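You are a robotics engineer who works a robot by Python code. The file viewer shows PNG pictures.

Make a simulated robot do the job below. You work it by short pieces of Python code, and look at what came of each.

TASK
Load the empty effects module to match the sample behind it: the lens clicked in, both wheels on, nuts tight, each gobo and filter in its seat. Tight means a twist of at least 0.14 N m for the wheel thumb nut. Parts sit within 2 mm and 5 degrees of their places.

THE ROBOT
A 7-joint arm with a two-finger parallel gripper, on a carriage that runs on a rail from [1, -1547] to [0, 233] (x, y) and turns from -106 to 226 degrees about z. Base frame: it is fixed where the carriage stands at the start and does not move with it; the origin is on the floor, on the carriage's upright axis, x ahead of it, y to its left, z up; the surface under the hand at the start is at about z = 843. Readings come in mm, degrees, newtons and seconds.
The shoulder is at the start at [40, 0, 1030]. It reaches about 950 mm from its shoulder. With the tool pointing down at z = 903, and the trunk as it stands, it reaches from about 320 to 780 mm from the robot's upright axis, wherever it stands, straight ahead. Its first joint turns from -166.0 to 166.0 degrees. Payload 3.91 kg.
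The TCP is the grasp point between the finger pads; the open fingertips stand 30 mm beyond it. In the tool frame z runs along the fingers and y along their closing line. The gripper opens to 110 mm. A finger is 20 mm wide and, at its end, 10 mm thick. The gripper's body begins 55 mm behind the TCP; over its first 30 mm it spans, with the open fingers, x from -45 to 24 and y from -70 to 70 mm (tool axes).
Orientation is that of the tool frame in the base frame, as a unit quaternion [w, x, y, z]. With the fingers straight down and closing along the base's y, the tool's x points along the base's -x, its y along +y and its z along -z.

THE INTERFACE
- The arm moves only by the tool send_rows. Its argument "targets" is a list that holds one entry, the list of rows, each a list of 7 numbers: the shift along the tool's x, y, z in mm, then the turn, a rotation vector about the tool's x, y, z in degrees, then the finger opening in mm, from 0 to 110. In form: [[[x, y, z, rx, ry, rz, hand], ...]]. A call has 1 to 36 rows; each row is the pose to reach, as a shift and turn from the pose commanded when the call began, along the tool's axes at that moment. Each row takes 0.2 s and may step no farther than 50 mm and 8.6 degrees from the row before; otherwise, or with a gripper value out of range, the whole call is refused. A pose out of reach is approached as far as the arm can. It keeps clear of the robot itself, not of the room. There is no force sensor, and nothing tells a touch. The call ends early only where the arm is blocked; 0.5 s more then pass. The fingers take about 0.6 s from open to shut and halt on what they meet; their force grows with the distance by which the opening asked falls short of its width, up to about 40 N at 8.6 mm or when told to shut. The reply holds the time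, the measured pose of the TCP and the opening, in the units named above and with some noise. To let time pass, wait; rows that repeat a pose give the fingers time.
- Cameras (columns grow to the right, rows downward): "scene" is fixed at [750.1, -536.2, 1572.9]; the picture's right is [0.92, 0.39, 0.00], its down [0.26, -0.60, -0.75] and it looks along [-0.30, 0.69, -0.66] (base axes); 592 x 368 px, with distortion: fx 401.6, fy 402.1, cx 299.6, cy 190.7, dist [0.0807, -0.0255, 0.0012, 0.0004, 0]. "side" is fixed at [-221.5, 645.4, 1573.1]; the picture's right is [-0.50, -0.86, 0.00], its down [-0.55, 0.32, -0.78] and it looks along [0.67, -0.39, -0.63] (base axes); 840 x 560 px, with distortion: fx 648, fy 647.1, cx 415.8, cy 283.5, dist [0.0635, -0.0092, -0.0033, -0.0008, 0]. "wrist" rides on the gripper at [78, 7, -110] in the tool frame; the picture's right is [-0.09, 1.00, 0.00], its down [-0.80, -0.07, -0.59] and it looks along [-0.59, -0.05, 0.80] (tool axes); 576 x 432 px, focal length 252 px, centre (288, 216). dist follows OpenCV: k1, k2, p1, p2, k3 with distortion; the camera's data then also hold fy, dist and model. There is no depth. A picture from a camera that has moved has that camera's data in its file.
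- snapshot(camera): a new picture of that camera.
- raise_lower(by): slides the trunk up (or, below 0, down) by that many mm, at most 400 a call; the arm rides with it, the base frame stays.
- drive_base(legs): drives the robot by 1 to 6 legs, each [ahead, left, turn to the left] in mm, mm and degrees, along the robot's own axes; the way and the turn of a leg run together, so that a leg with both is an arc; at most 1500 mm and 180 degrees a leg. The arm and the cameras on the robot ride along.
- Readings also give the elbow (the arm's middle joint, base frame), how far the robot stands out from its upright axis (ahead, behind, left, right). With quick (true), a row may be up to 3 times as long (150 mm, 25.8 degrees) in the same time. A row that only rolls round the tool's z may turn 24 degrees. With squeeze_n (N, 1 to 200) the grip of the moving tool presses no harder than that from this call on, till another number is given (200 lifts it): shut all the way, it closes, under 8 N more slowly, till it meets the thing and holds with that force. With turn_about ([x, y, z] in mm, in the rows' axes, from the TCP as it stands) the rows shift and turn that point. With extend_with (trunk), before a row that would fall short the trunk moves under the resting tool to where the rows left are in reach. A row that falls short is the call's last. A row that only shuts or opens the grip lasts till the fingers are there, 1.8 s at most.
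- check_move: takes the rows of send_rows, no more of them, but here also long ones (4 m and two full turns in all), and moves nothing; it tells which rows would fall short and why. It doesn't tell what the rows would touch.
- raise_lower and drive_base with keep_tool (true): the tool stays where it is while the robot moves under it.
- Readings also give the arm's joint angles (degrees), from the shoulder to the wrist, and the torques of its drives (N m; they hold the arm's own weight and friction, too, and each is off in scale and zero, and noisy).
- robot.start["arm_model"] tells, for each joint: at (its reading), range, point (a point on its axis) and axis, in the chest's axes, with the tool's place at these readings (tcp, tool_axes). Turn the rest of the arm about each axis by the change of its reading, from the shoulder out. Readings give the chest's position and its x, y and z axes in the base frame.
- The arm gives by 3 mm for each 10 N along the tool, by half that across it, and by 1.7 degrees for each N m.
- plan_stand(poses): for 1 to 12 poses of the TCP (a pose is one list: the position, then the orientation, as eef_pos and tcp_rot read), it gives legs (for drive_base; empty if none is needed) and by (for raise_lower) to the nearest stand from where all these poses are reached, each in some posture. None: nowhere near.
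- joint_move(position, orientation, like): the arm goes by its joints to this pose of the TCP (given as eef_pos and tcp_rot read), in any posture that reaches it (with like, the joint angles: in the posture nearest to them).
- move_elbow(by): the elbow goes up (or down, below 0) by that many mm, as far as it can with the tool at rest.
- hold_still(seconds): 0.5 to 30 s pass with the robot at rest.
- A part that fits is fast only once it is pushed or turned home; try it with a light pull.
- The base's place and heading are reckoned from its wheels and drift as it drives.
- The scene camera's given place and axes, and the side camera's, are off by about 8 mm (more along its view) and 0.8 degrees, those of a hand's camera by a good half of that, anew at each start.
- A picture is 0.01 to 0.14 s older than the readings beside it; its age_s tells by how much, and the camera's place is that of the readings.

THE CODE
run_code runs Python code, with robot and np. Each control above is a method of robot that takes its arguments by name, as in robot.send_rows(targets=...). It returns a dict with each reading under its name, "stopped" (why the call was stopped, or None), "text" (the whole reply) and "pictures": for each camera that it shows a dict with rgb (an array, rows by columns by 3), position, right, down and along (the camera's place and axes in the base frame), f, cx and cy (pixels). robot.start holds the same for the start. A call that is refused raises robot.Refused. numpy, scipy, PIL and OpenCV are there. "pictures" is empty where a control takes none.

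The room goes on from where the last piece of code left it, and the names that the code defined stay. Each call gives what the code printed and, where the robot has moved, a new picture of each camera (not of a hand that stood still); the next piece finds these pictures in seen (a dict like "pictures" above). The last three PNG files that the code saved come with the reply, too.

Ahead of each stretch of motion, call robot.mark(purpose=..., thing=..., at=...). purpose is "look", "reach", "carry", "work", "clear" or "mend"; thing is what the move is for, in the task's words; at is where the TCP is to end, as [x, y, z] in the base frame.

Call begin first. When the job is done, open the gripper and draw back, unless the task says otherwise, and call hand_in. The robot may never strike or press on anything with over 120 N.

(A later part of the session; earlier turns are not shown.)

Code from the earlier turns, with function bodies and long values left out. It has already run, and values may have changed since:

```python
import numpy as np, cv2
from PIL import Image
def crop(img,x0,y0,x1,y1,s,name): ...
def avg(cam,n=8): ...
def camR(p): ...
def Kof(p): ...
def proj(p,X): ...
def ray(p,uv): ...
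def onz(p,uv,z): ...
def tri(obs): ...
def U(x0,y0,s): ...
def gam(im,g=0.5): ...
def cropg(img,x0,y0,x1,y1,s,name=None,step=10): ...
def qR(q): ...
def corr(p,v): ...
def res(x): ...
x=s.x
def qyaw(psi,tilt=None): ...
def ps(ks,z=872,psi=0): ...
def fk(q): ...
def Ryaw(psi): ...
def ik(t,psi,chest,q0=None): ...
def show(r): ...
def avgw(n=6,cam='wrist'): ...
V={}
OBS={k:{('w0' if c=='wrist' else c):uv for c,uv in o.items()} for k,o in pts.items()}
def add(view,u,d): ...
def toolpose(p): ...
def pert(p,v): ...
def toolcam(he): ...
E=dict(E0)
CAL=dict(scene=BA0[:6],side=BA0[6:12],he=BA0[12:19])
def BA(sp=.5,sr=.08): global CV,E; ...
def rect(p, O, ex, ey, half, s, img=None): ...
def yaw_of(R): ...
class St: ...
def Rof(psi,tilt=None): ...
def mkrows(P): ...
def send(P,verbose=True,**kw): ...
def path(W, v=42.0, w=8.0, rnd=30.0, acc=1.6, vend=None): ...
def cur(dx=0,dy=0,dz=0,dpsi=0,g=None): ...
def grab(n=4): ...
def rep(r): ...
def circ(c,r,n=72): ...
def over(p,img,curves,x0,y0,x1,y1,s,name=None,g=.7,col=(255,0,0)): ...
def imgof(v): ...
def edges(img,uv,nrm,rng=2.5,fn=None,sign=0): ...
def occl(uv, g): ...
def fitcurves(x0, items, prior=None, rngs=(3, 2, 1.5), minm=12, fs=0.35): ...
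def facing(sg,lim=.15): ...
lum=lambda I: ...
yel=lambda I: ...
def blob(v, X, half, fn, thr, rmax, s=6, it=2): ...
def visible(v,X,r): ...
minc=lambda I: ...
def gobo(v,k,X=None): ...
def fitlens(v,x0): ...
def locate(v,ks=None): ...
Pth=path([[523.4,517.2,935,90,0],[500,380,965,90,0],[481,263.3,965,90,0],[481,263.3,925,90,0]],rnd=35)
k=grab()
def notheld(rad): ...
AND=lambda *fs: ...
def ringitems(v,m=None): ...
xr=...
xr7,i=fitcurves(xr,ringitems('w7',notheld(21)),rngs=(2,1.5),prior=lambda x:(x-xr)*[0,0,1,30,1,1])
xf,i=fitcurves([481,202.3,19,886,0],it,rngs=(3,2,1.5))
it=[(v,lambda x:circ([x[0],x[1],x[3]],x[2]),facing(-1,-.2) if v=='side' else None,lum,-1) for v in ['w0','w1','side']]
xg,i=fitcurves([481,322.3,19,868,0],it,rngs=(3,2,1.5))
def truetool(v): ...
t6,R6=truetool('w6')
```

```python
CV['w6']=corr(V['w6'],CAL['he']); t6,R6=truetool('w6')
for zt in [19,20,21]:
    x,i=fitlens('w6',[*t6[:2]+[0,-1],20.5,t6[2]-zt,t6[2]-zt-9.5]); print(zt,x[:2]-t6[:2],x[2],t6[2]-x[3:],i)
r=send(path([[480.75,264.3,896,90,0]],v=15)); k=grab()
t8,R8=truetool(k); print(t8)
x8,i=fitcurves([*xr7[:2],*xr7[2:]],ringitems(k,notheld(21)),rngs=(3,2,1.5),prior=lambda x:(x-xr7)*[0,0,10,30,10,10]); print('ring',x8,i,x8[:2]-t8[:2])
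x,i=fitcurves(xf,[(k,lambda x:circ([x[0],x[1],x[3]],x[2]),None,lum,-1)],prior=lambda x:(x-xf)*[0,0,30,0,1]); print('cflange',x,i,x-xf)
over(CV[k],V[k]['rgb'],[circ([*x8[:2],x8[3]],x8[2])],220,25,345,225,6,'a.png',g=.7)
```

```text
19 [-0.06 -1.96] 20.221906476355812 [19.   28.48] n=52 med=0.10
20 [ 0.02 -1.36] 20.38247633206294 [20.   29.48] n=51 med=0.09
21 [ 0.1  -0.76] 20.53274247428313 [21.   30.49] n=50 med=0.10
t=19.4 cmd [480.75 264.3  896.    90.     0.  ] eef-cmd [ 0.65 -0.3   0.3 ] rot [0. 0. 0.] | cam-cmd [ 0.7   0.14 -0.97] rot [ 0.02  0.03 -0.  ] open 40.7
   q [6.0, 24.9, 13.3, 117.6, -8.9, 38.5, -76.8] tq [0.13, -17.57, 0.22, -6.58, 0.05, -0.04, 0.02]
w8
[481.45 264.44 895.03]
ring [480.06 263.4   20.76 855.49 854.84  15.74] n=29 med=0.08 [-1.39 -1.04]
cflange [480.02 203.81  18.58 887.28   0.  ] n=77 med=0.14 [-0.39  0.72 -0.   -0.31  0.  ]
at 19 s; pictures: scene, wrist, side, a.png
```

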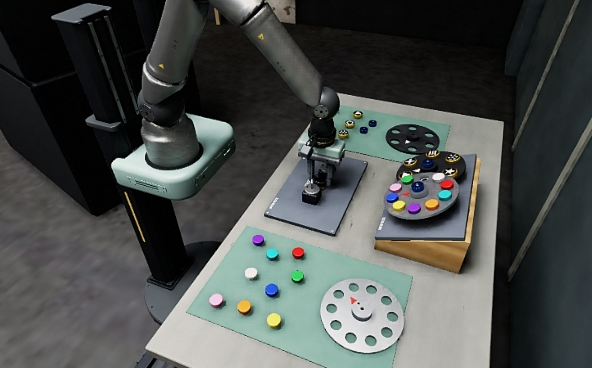

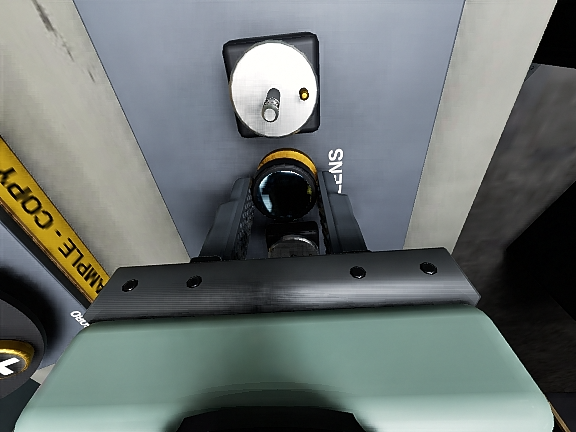

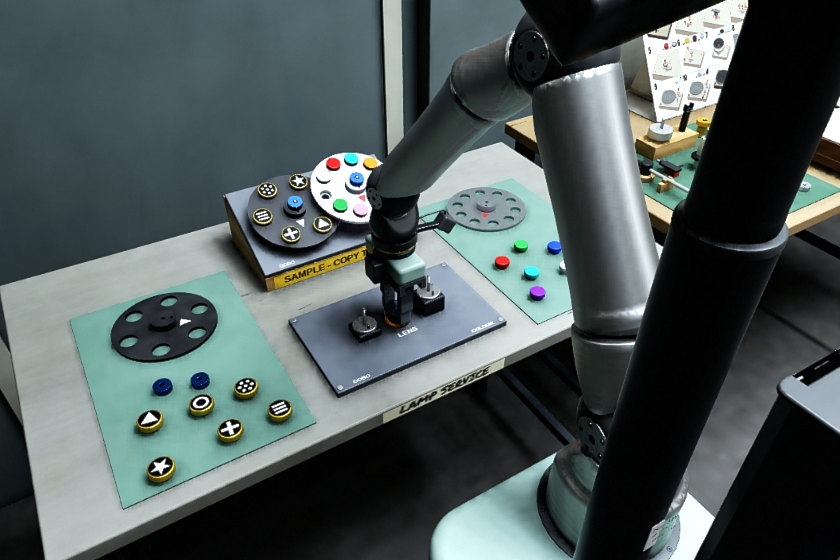

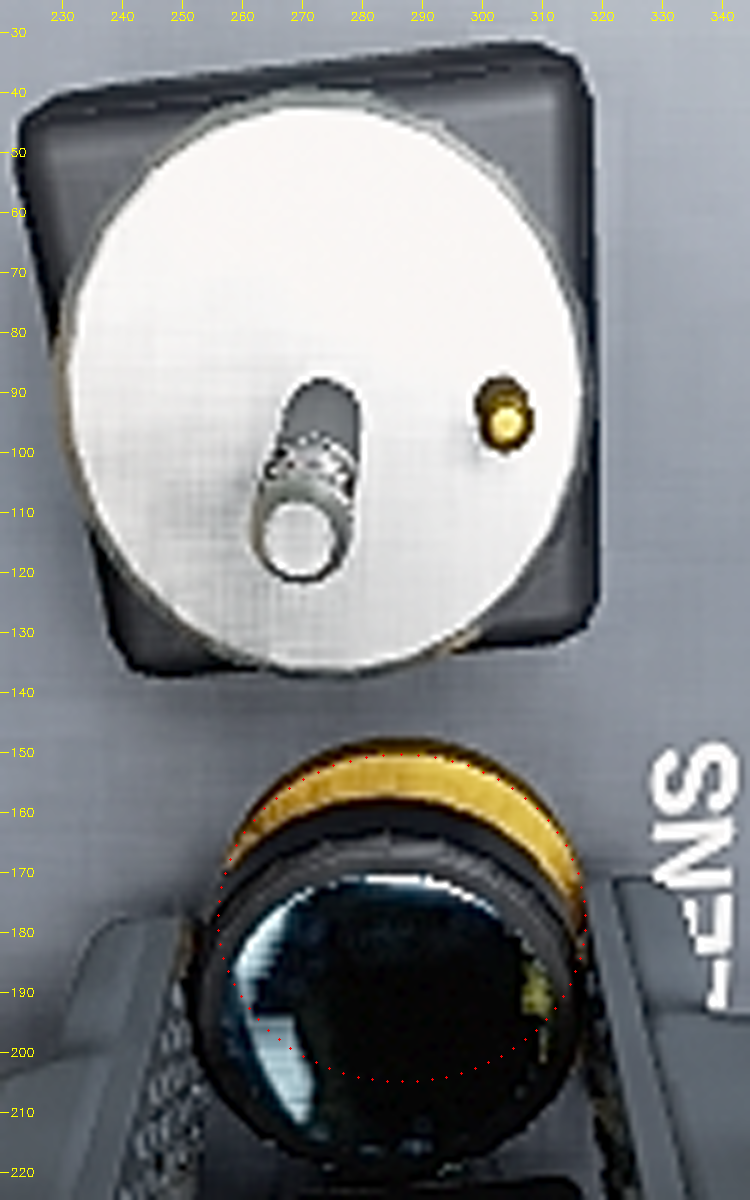

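```python
r=send([cur(-1.0,0,-1),cur(-1.4,0,-3),cur(-1.4,0,-6),cur(-1.4,0,-9),cur(-1.4,0,-12)]); k=grab()
def loc_cfl(k):
    x,i=fitcurves(xf,[(k,lambda x:circ([x[0],x[1],x[3]],x[2]),None,lum,-1)],prior=lambda x:(x-xf)*[0,0,30,0,1]); d=x-xf
    t,R=truetool(k); t=t-d[[0,1,3]]; print('tool by flange',t,'minus cmd',t-V[k]['cmd'][:3],i); return t
t=loc_cfl(k)
over(CV[k],V[k]['rgb'],[],220,100,345,235,8,'a.png',g=.6)
```

```text
t=20.6 cmd [479.35 264.3  884.    90.     0.  ] eef-cmd [-0.35  0.    2.1 ] rot [-0.08 -0.08  0.  ] | cam-cmd [1.04 1.02 3.28] rot [-0.09 -0.   -0.06] open 40.7
   q [5.6, 25.8, 13.0, 118.1, -9.4, 37.0, -76.2] tq [-1.52, -12.73, 0.55, -4.2, 0.28, -0.1, 0.15]
w9
tool by flange [480.15 264.13 887.02] minus cmd [ 0.8  -0.17  3.02] n=77 med=0.13
at 21 s; pictures: scene, wrist, side, a.png
```

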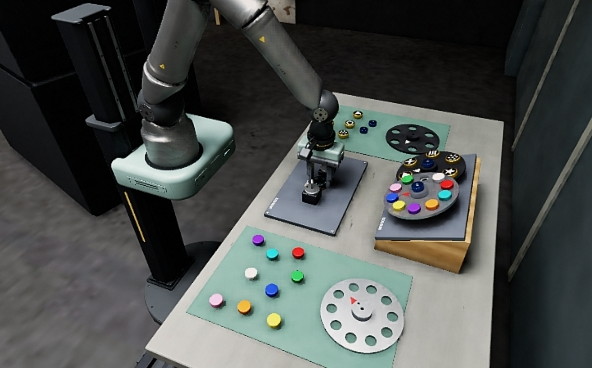

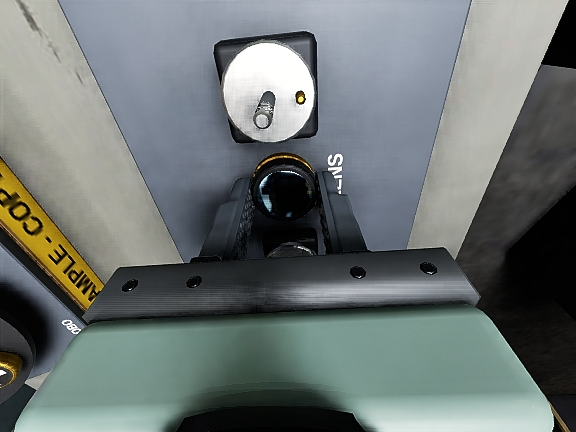

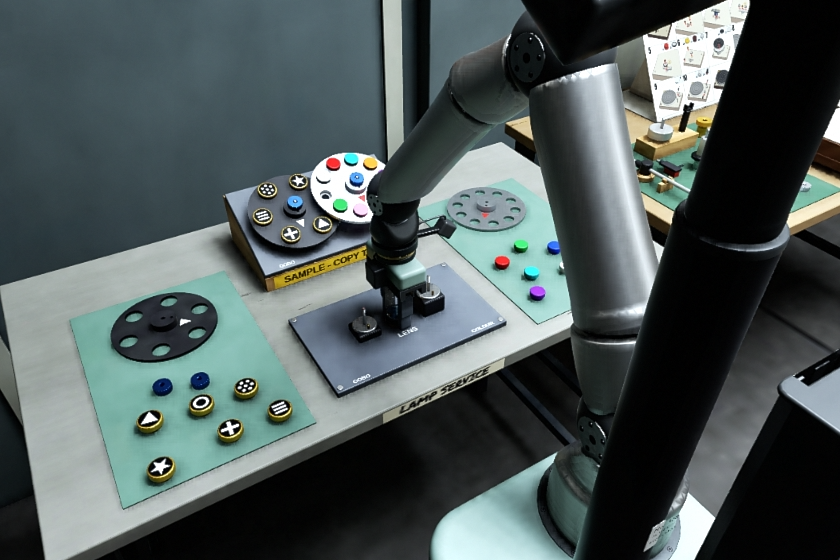

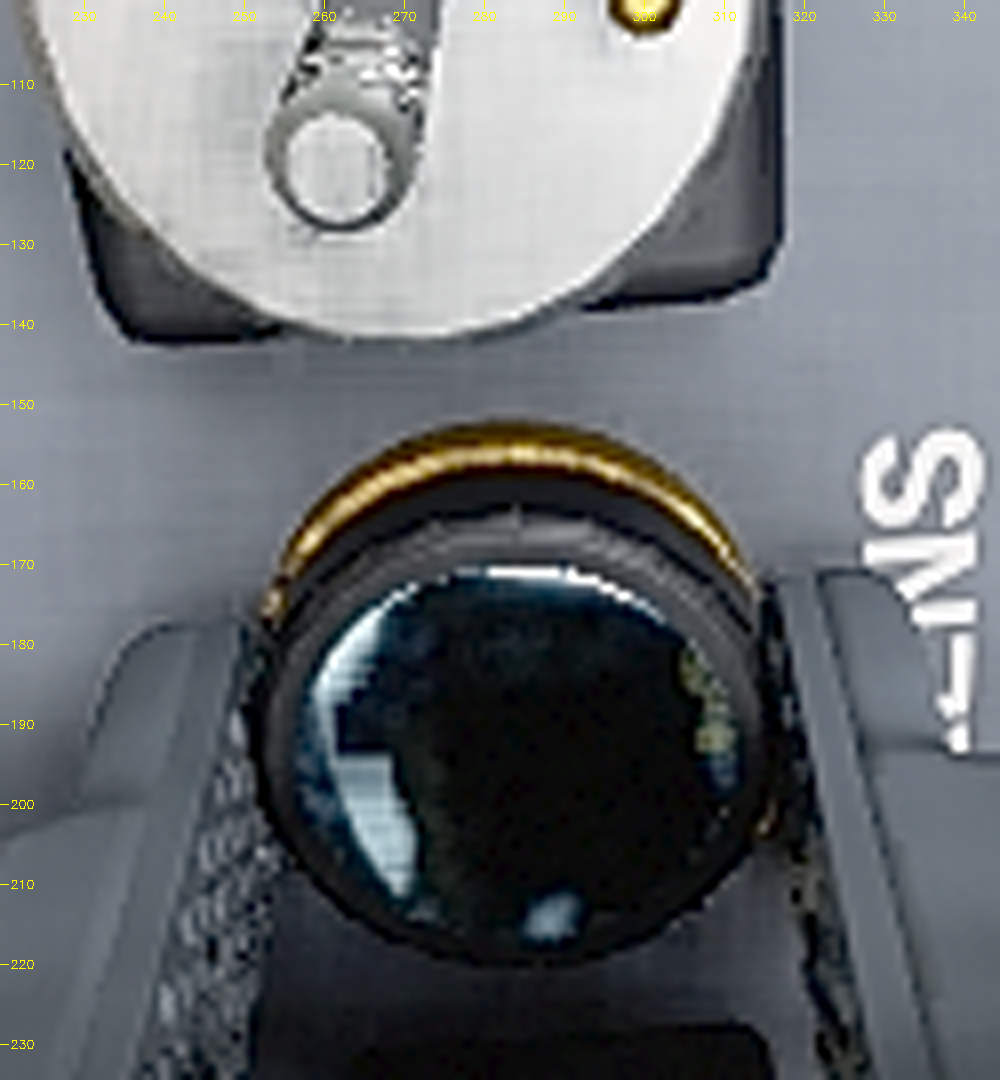

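```python
robot.mark(purpose='work',thing='lens',at=[480.5,264,885])
r=send([cur(0.2,0,-2),cur(0.3,0,-4),cur(0.3,0,-6)],squeeze_n=40); k=grab()
t=loc_cfl(k)
a=over(CV[k],V[k]['rgb'],[],240,135,330,235,8,None,g=.6); b=over(CV['w9'],V['w9']['rgb'],[],240,135,330,235,8,None,g=.6)
Image.fromarray(np.hstack([b,a])).save('a.png')
```

```text
t=21.4 cmd [479.65 264.3  878.    90.     0.  ] eef-cmd [-0.65  0.1   8.1 ] rot [-0.08  0.08  0.08] | cam-cmd [0.86 0.06 7.59] rot [-0.23  0.05 -0.08] open 40.5
   q [5.4, 25.9, 12.9, 117.9, -9.6, 37.2, -76.0] tq [-1.55, -7.09, 0.61, -2.13, 0.31, -0.71, 0.06]
w10
tool by flange [480.24 264.24 886.88] minus cmd [ 0.59 -0.06  8.88] n=77 med=0.16
at 21 s; pictures: scene, wrist, side, a.png
```

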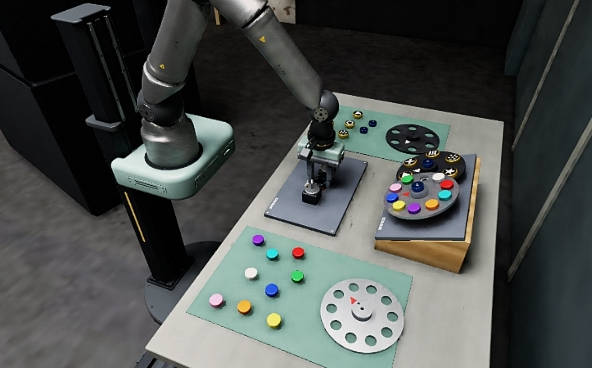

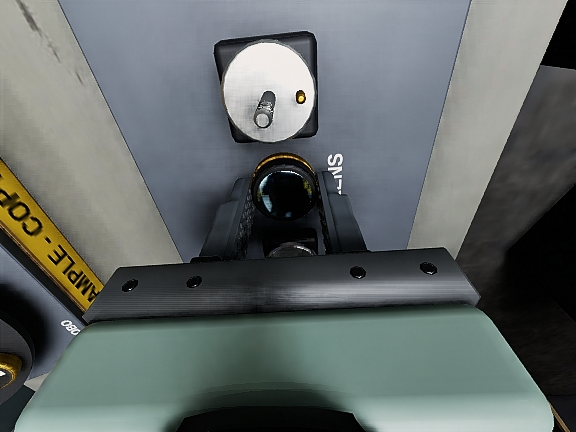

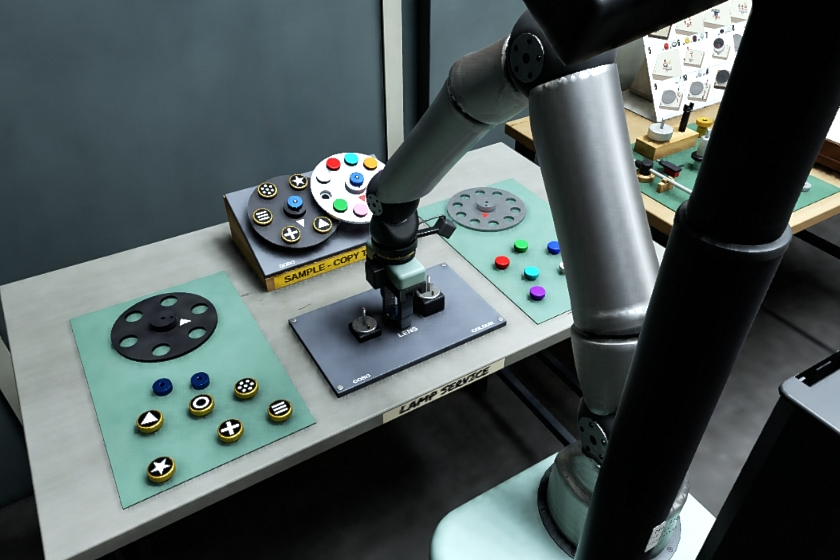

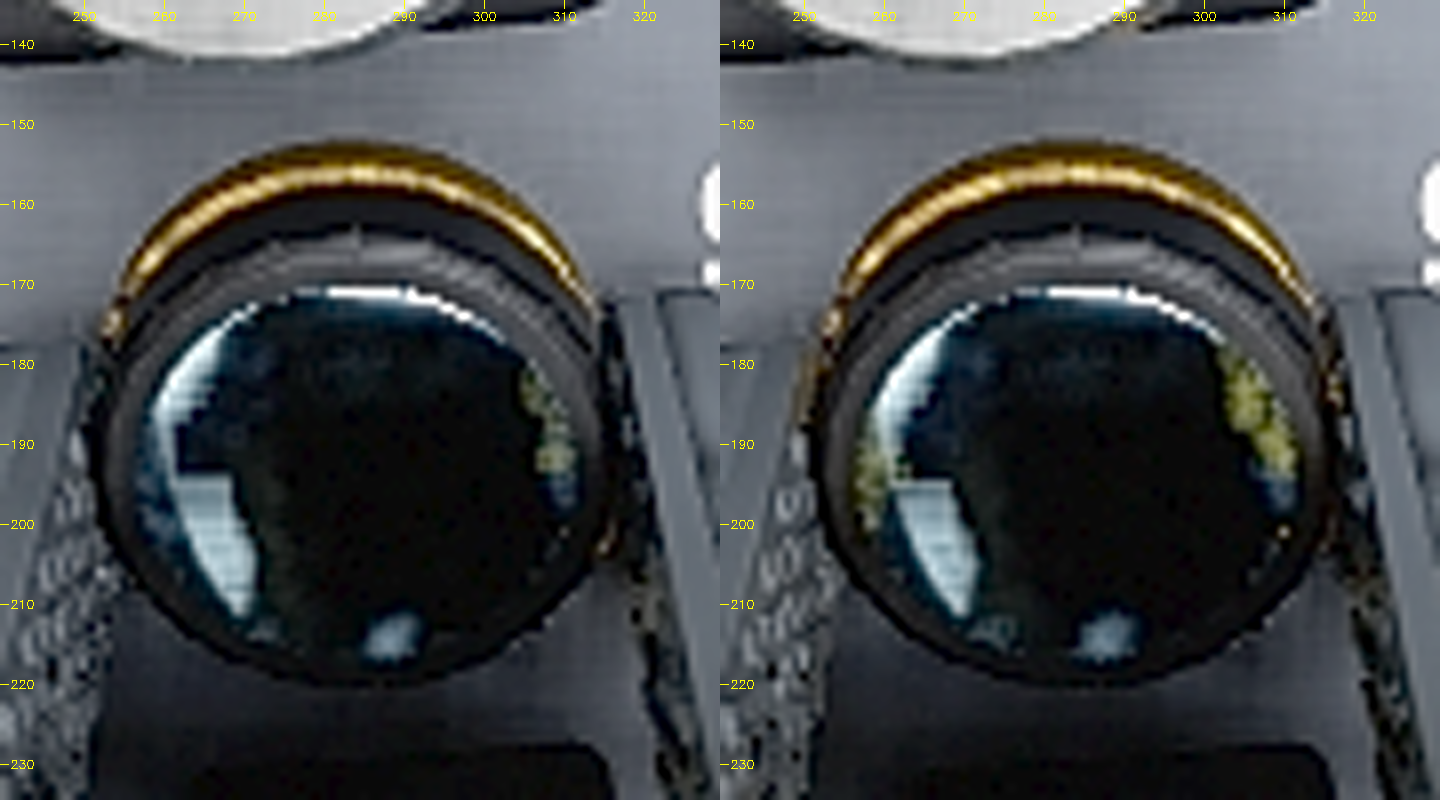

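```python
r=send([cur(0.3,0,5),cur(0.5,0,9),cur(0.6,0,11.5)]); k=grab()
t=loc_cfl(k)
a=over(CV[k],V[k]['rgb'],[],240,135,330,235,8,None,g=.6); b=over(CV['w9'],V['w9']['rgb'],[],240,135,330,235,8,None,g=.6)
Image.fromarray(np.hstack([b,a])).save('a.png')
```

```text
t=22.4 cmd [480.25 264.3  889.5   90.     0.  ] eef-cmd [-0.85  1.    0.3 ] rot [0. 0. 0.] | cam-cmd [ 0.25  0.14 -1.5 ] rot [-0.14  0.12 -0.02] open 40.5
   q [5.7, 25.5, 13.2, 118.0, -9.3, 37.5, -76.3] tq [0.26, -17.92, 0.4, -6.82, 0.13, 0.0, 0.09]
w11
tool by flange [480.61 264.39 888.95] minus cmd [ 0.36  0.09 -0.55] n=77 med=0.15
at 22 s; pictures: scene, wrist, side, a.png
```

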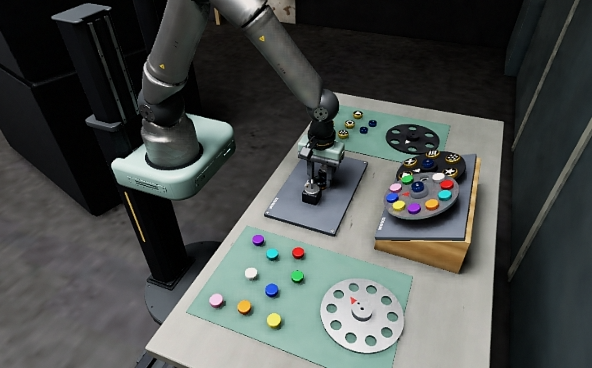

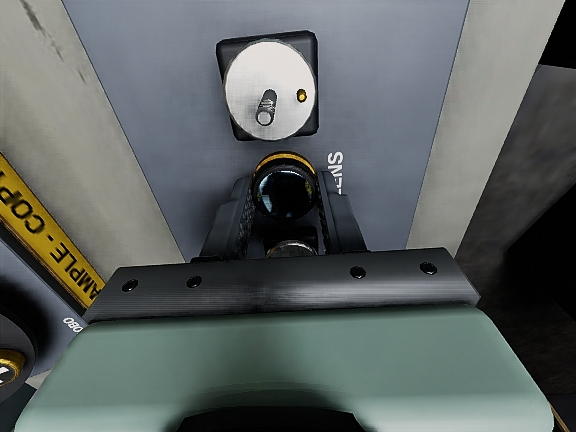

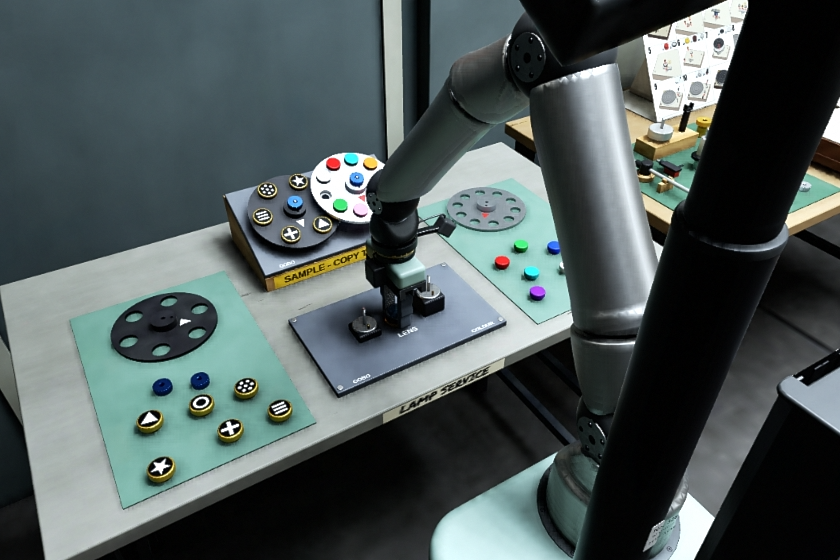

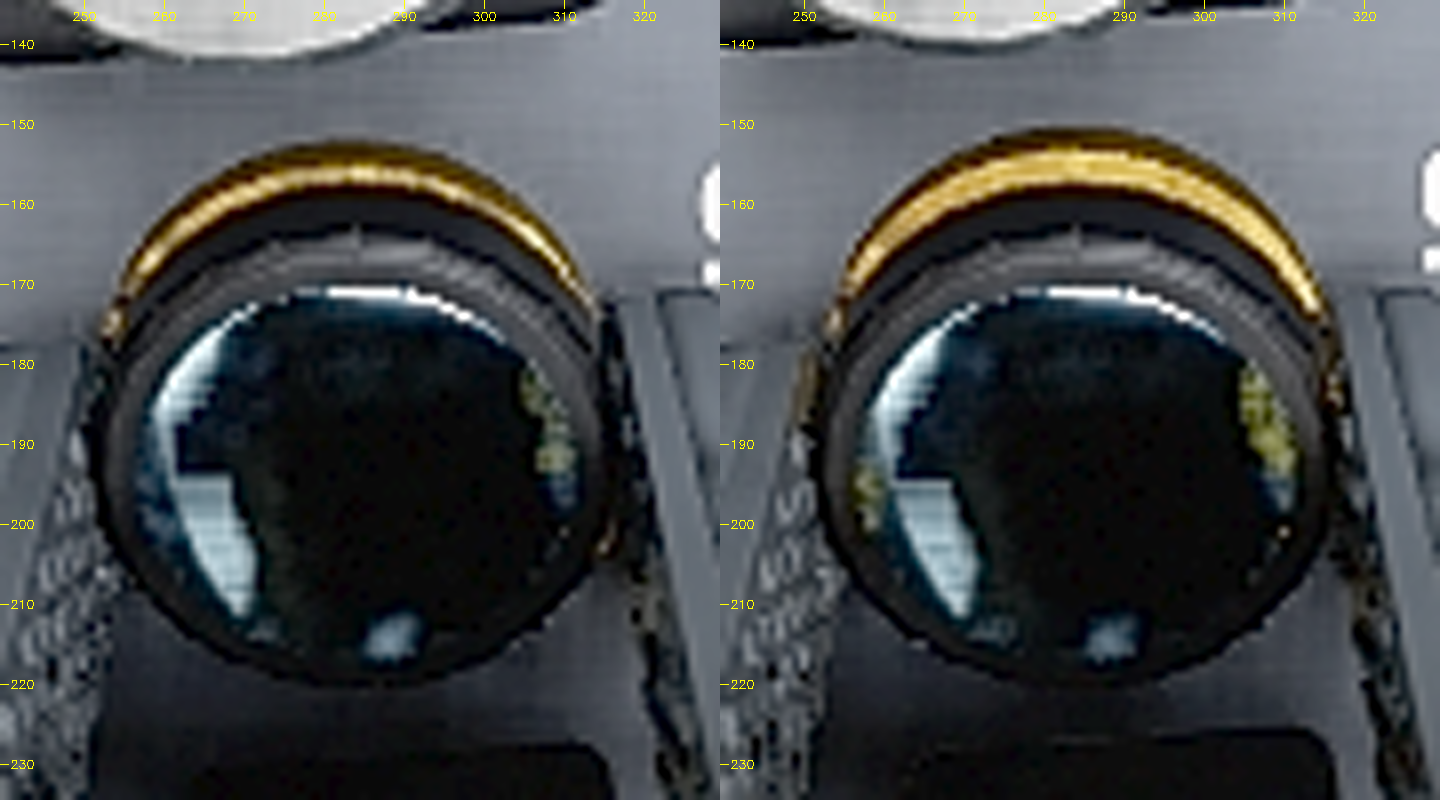

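```python
robot.mark(purpose='work',thing='lens',at=[480.5,263.8,885])
Pth=[np.array(p,float) for p in [[480.2,264.1,894,90,0],[480,264.1,899,90,0],[479.8,264.1,899,90,0],[479.7,264.1,894,90,0],[479.7,264.1,889,90,0],[479.8,264.1,885,90,0],[479.9,264.1,881,90,0],[480,264.1,878,90,0]]]
r=send(Pth); k=grab()
t=loc_cfl(k)
a=over(CV[k],V[k]['rgb'],[],240,135,330,235,8,None,g=.6); b=over(CV['w9'],V['w9']['rgb'],[],240,135,330,235,8,None,g=.6)
Image.fromarray(np.hstack([b,a])).save('a.png')
```

```text
t=24.1 cmd [480.  264.1 878.   90.    0. ] eef-cmd [0.8 0.8 8.2] rot [-0.08  0.08  0.  ] | cam-cmd [0.8  1.66 7.93] rot [-0.12  0.   -0.08] open 40.5
   q [5.6, 26.0, 13.1, 117.8, -9.6, 37.2, -76.1] tq [-0.35, -7.24, -0.99, -2.92, 0.0, -0.81, 0.14]
w12
tool by flange [480.81 264.29 886.92] minus cmd [0.81 0.19 8.92] n=76 med=0.15
at 24 s; pictures: scene, wrist, side, a.png
```

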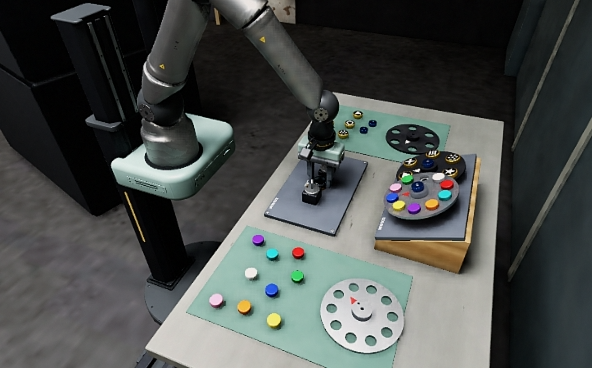

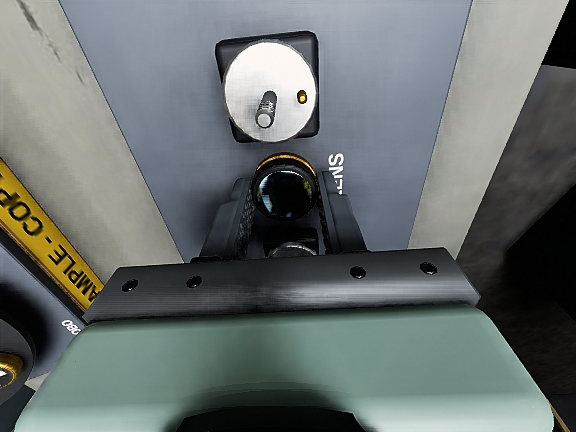

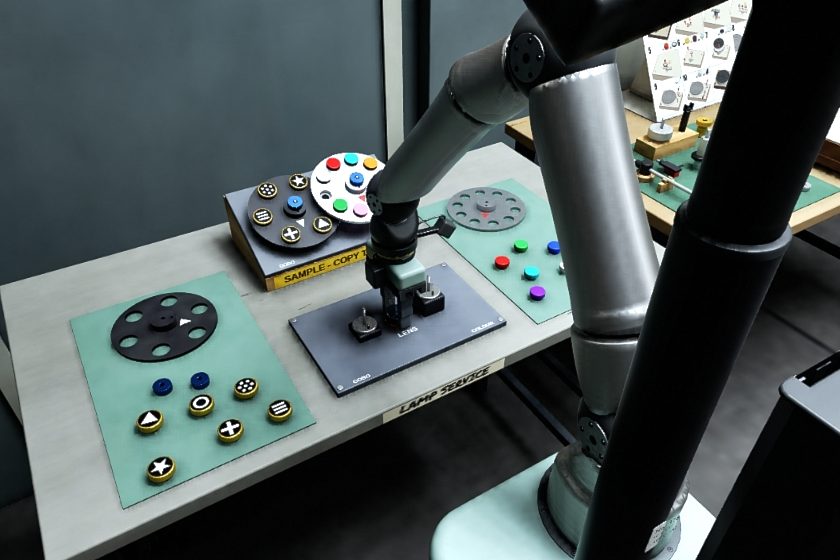

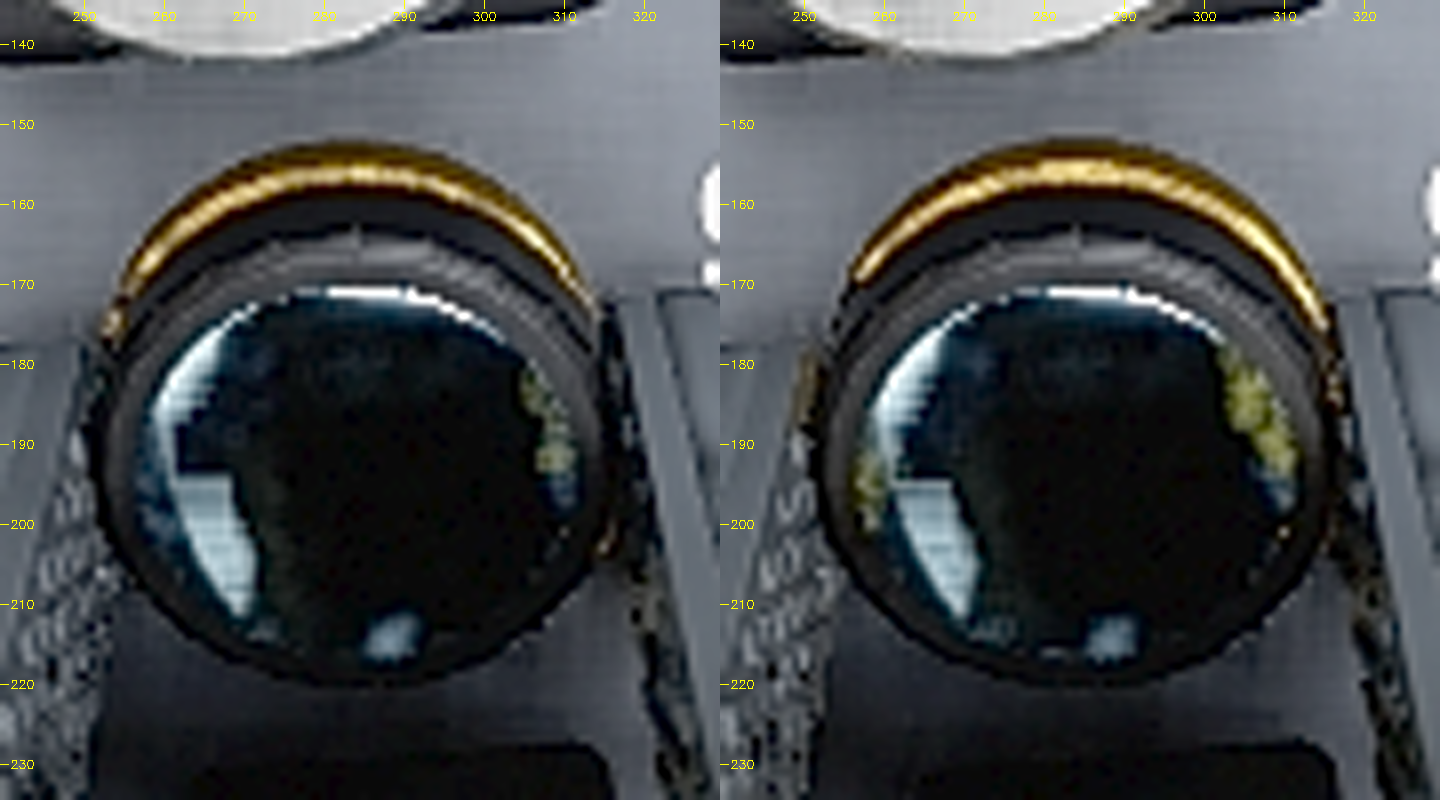

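```python
r=send([cur(0.1,0,5),cur(0.3,0,9),cur(0.4,0,10.5)]); k=grab()
t=loc_cfl(k)
a=over(CV[k],V[k]['rgb'],[],240,135,330,235,8,None,g=.6); b=over(CV['w12'],V['w12']['rgb'],[],240,135,330,235,8,None,g=.6)
Image.fromarray(np.hstack([b,a])).save('a.png')
```

```text
t=24.8 cmd [480.4 264.1 888.5  90.    0. ] eef-cmd [ 0.7  0.9 -2.3] rot [-0.08  0.08  0.  ] | cam-cmd [ 0.65  1.72 -2.5 ] rot [-0.14  0.09 -0.09] open 40.5
   q [5.7, 25.8, 13.2, 117.8, -9.5, 37.4, -76.1] tq [-0.35, -17.96, 0.61, -7.79, 0.14, -0.45, 0.07]
w13
tool by flange [480.92 265.32 884.31] minus cmd [ 0.52  1.22 -4.19] n=67 med=0.19
at 25 s; pictures: scene, wrist, side, a.png
```

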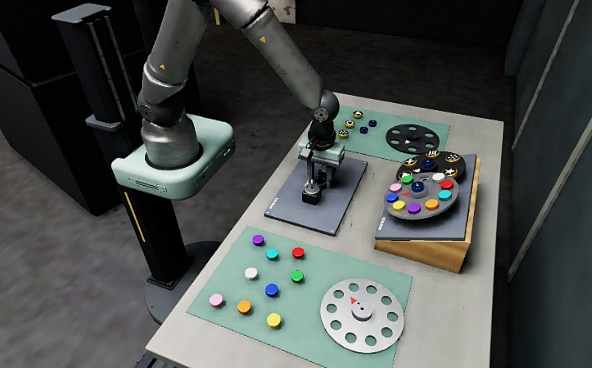

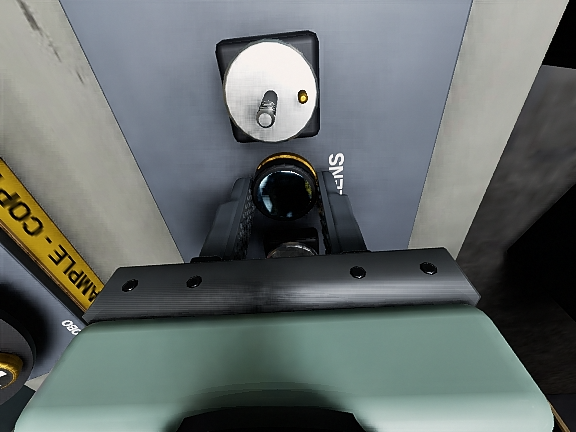

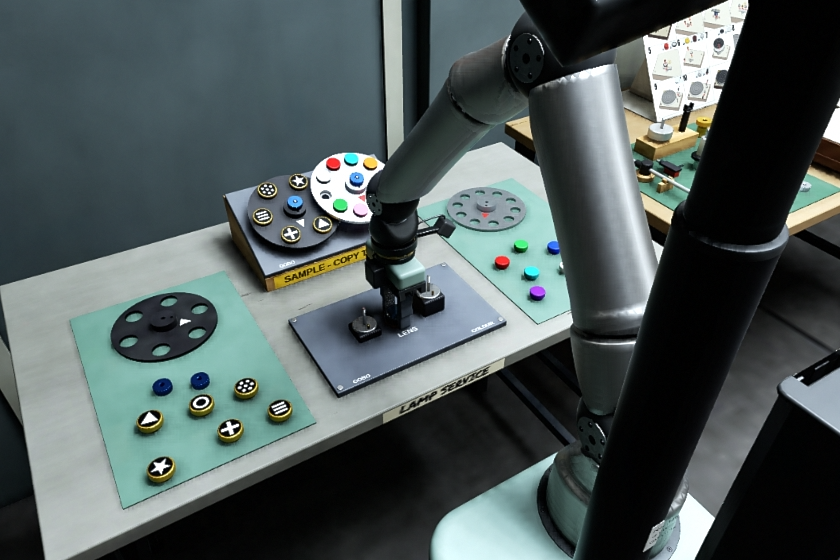

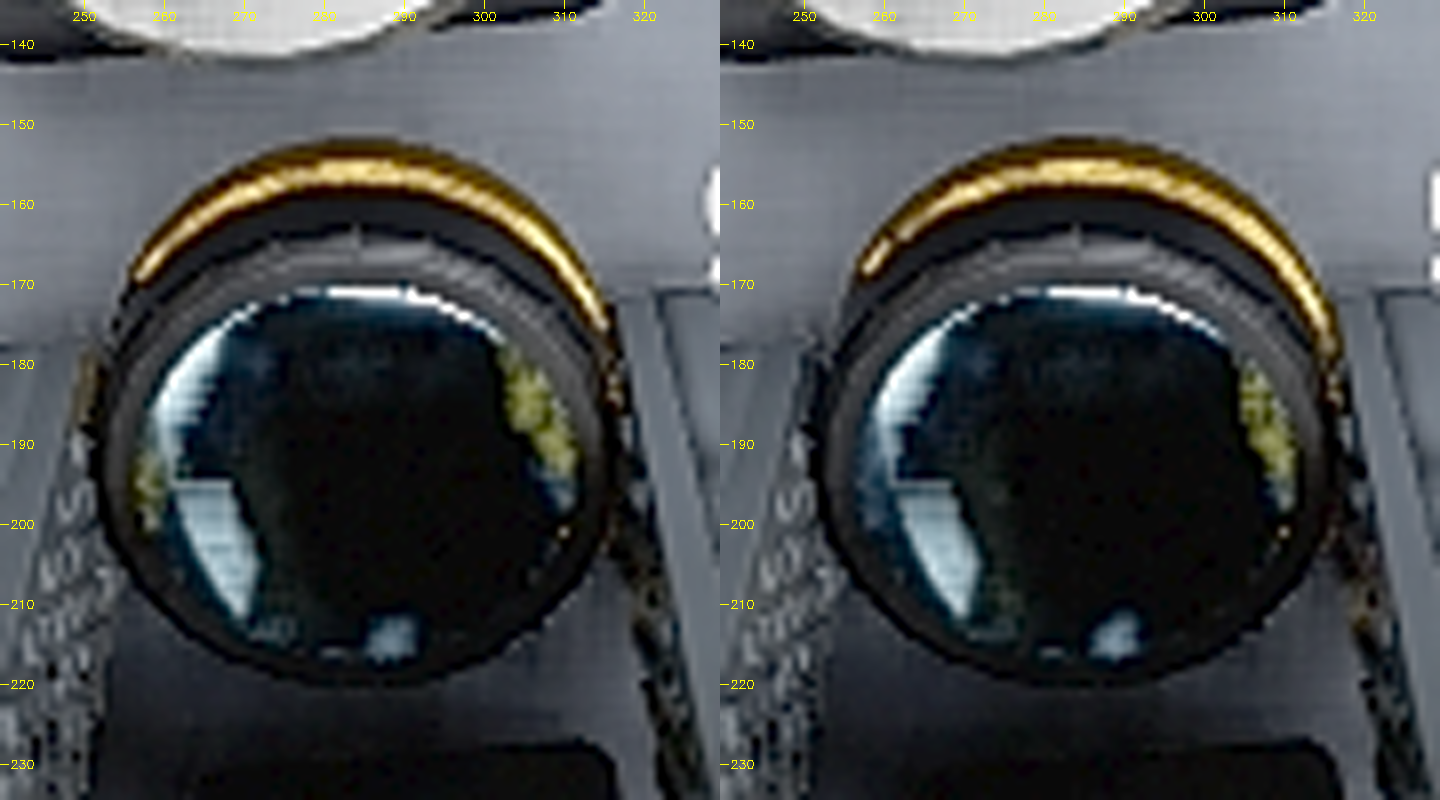

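```python
r=send([cur(0,0,1.3)]); k=grab()
a=over(CV[k],V[k]['rgb'],[],240,135,330,235,8,None,g=.6); b=over(CV['w13'],V['w13']['rgb'],[],240,135,330,235,8,None,g=.6)
Image.fromarray(np.hstack([b,a])).save('a.png')
```

```text
t=25.4 cmd [480.4 264.1 889.8  90.    0. ] eef-cmd [ 0.6  1.2 -0.2] rot [-0.08  0.08  0.  ] | cam-cmd [ 0.75  0.83 -1.51] rot [-0.14  0.17 -0.05] open 40.5
   q [5.7, 25.7, 13.2, 117.7, -9.5, 37.7, -76.1] tq [0.29, -18.43, 0.74, -7.02, 0.16, -0.61, -0.04]
w14
at 25 s; pictures: scene, wrist, side, a.png
```

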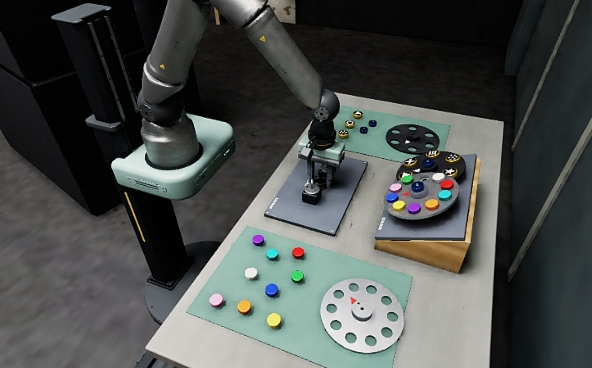

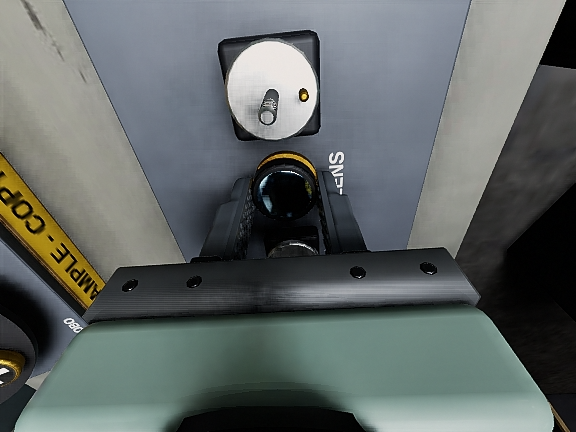

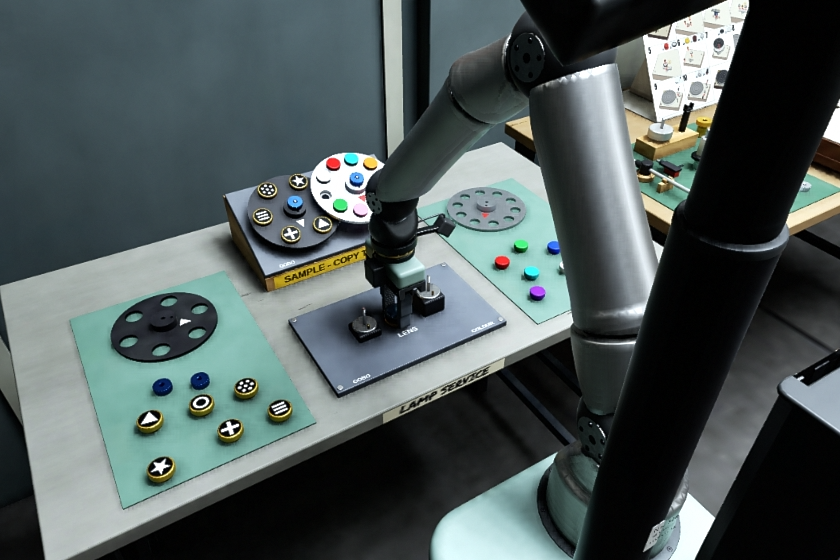

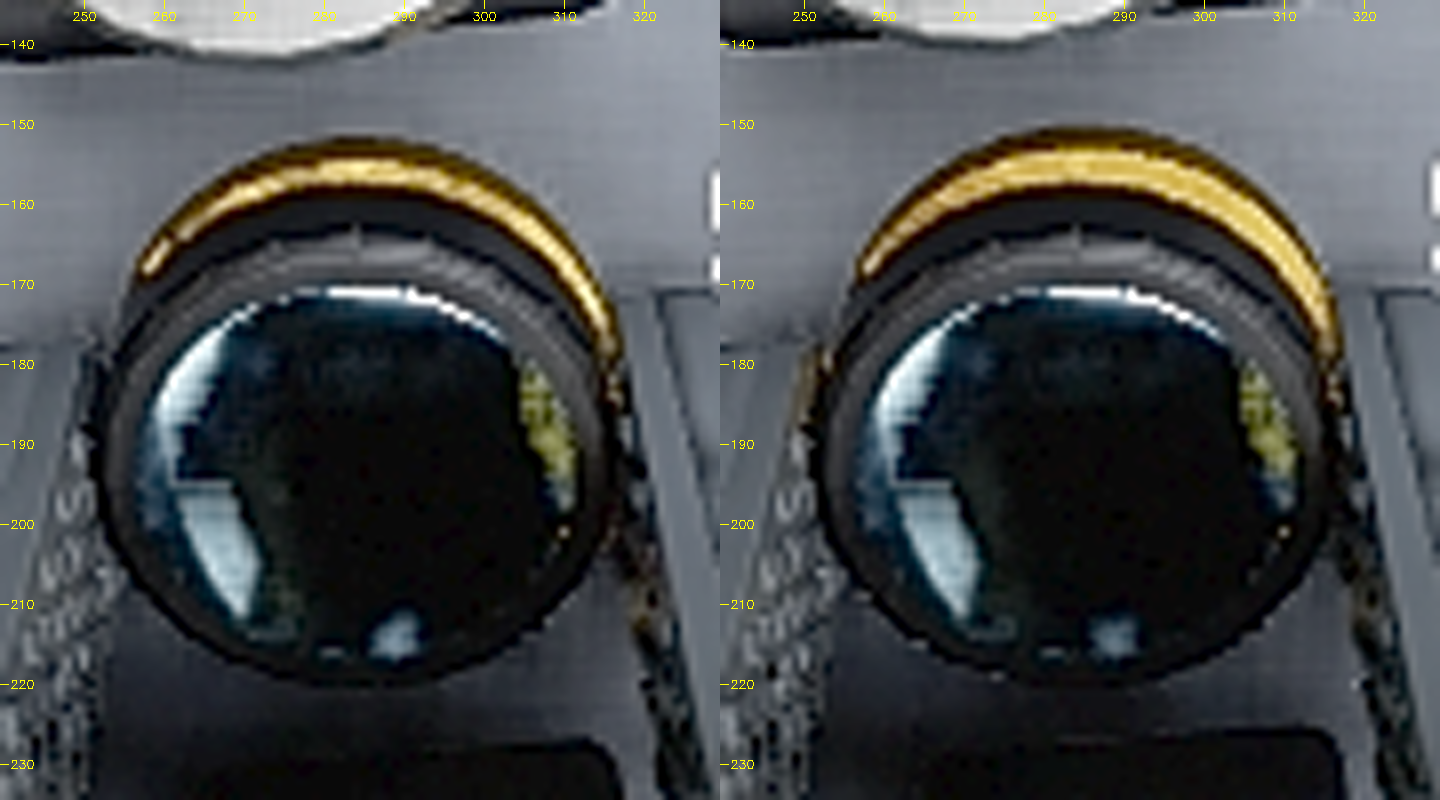

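```python
robot.mark(purpose='mend',thing='lens',at=[480.5,264,890])
r=send([np.array([480.0,264.1,887.0,90,0])]); ka=grab()
r=send([cur(g=47)]); k=grab()
a=over(CV[k],V[k]['rgb'],[],240,135,330,235,8,None,g=.6); b=over(CV[ka],V[ka]['rgb'],[],240,135,330,235,8,None,g=.6)
Image.fromarray(np.hstack([b,a])).save('a.png')
```

```text
t=25.9 cmd [480.  264.1 887.   90.    0. ] eef-cmd [0.2 0.7 1.6] rot [-0.08 -0.08  0.  ] | cam-cmd [ 1.05 -0.34  1.31] rot [-0.07 -0.06 -0.02] open 40.5
   q [5.7, 25.7, 13.2, 117.9, -9.5, 37.3, -76.1] tq [-0.29, -16.42, 0.24, -6.16, 0.16, -0.54, -0.01]
w15
t=26.6 cmd [480.  264.1 887.   90.   47. ] eef-cmd [ 1.5  1.  -0.7] rot [-0.08  0.08  0.  ] | cam-cmd [ 0.86  0.07 -0.95] rot [-0.17  0.12  0.  ] open 47.1
   q [5.7, 25.9, 13.2, 117.9, -9.6, 37.2, -76.0] tq [-0.08, -17.75, 0.39, -6.55, 0.1, -0.02, 0.06]
w16
at 27 s; pictures: scene, wrist, side, a.png
```

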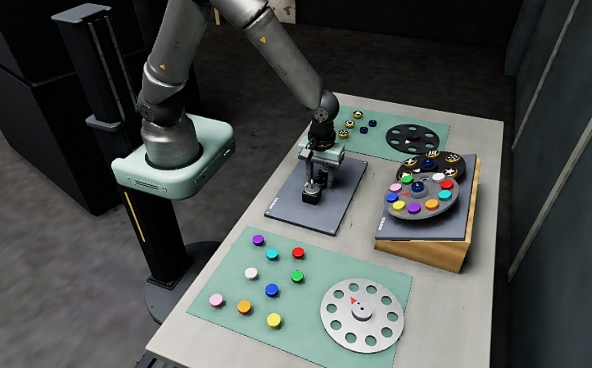

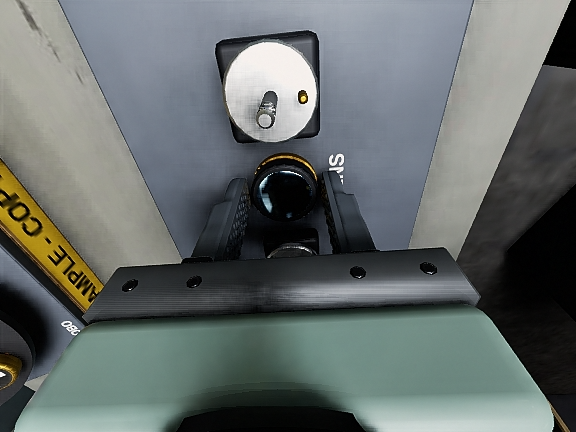

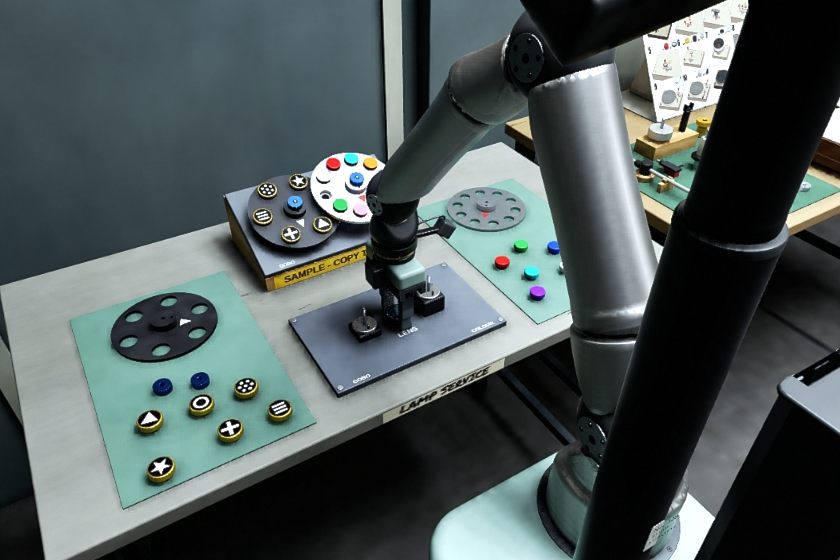

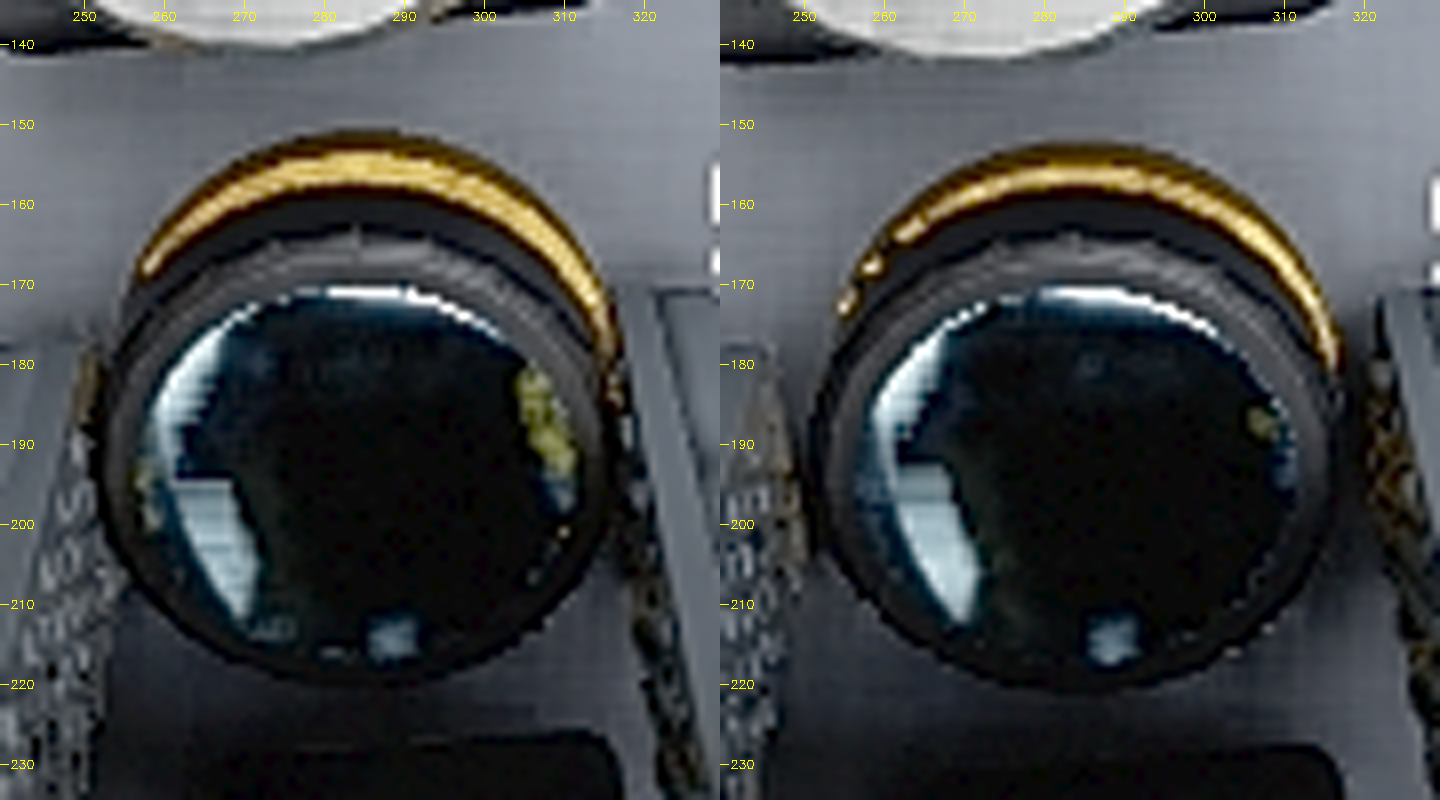

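```python
r=send([np.array([479.6,264.1,888.3,90,47]),np.array([479.6,264.1,888.3,90,47]),np.array([479.6,264.1,888.3,90,0])],squeeze_n=40); ka=grab()
robot.mark(purpose='work',thing='lens',at=[480.5,263.8,887])
Pth=[np.array(p,float) for p in [[479.9,264.0,894,90,0],[479.9,264.0,901,90,0],[479.6,263.9,901,90,0],[479.4,263.9,896,90,0],[479.4,263.9,891,90,0],[479.4,263.9,886,90,0],[479.4,263.9,881,90,0],[479.4,263.9,877,90,0],[479.4,263.9,874.5,90,0]]]
r=send(Pth); k=grab()
a=over(CV[k],V[k]['rgb'],[],240,135,330,235,8,None,g=.6); b=over(CV[ka],V[ka]['rgb'],[],240,135,330,235,8,None,g=.6)
Image.fromarray(np.hstack([b,a])).save('a.png')
```

```text
t=27.5 cmd [479.6 264.1 888.3  90.    0. ] eef-cmd [ 0.   1.8 -0.9] rot [-0.08 -0.08  0.  ] | cam-cmd [ 0.66 -0.39  0.09] rot [-0.15  0.09 -0.09] open 40.4
   q [5.8, 25.6, 13.2, 118.1, -9.5, 37.3, -76.1] tq [0.09, -17.66, 0.36, -6.3, 0.12, 0.05, 0.05]
w17
t=29.5 cmd [479.4 263.9 874.5  90.    0. ] eef-cmd [ 0.9  0.8 12.8] rot [-0.08 -0.08  0.  ] | cam-cmd [ 0.15 -0.16 11.46] rot [-0.18 -0.02 -0.15] open 40.4
   q [5.8, 26.0, 13.2, 117.8, -9.7, 37.1, -76.0] tq [0.16, -3.58, -1.04, -1.45, 0.02, -0.97, 0.01]
w18
at 30 s; pictures: scene, wrist, side, a.png
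```

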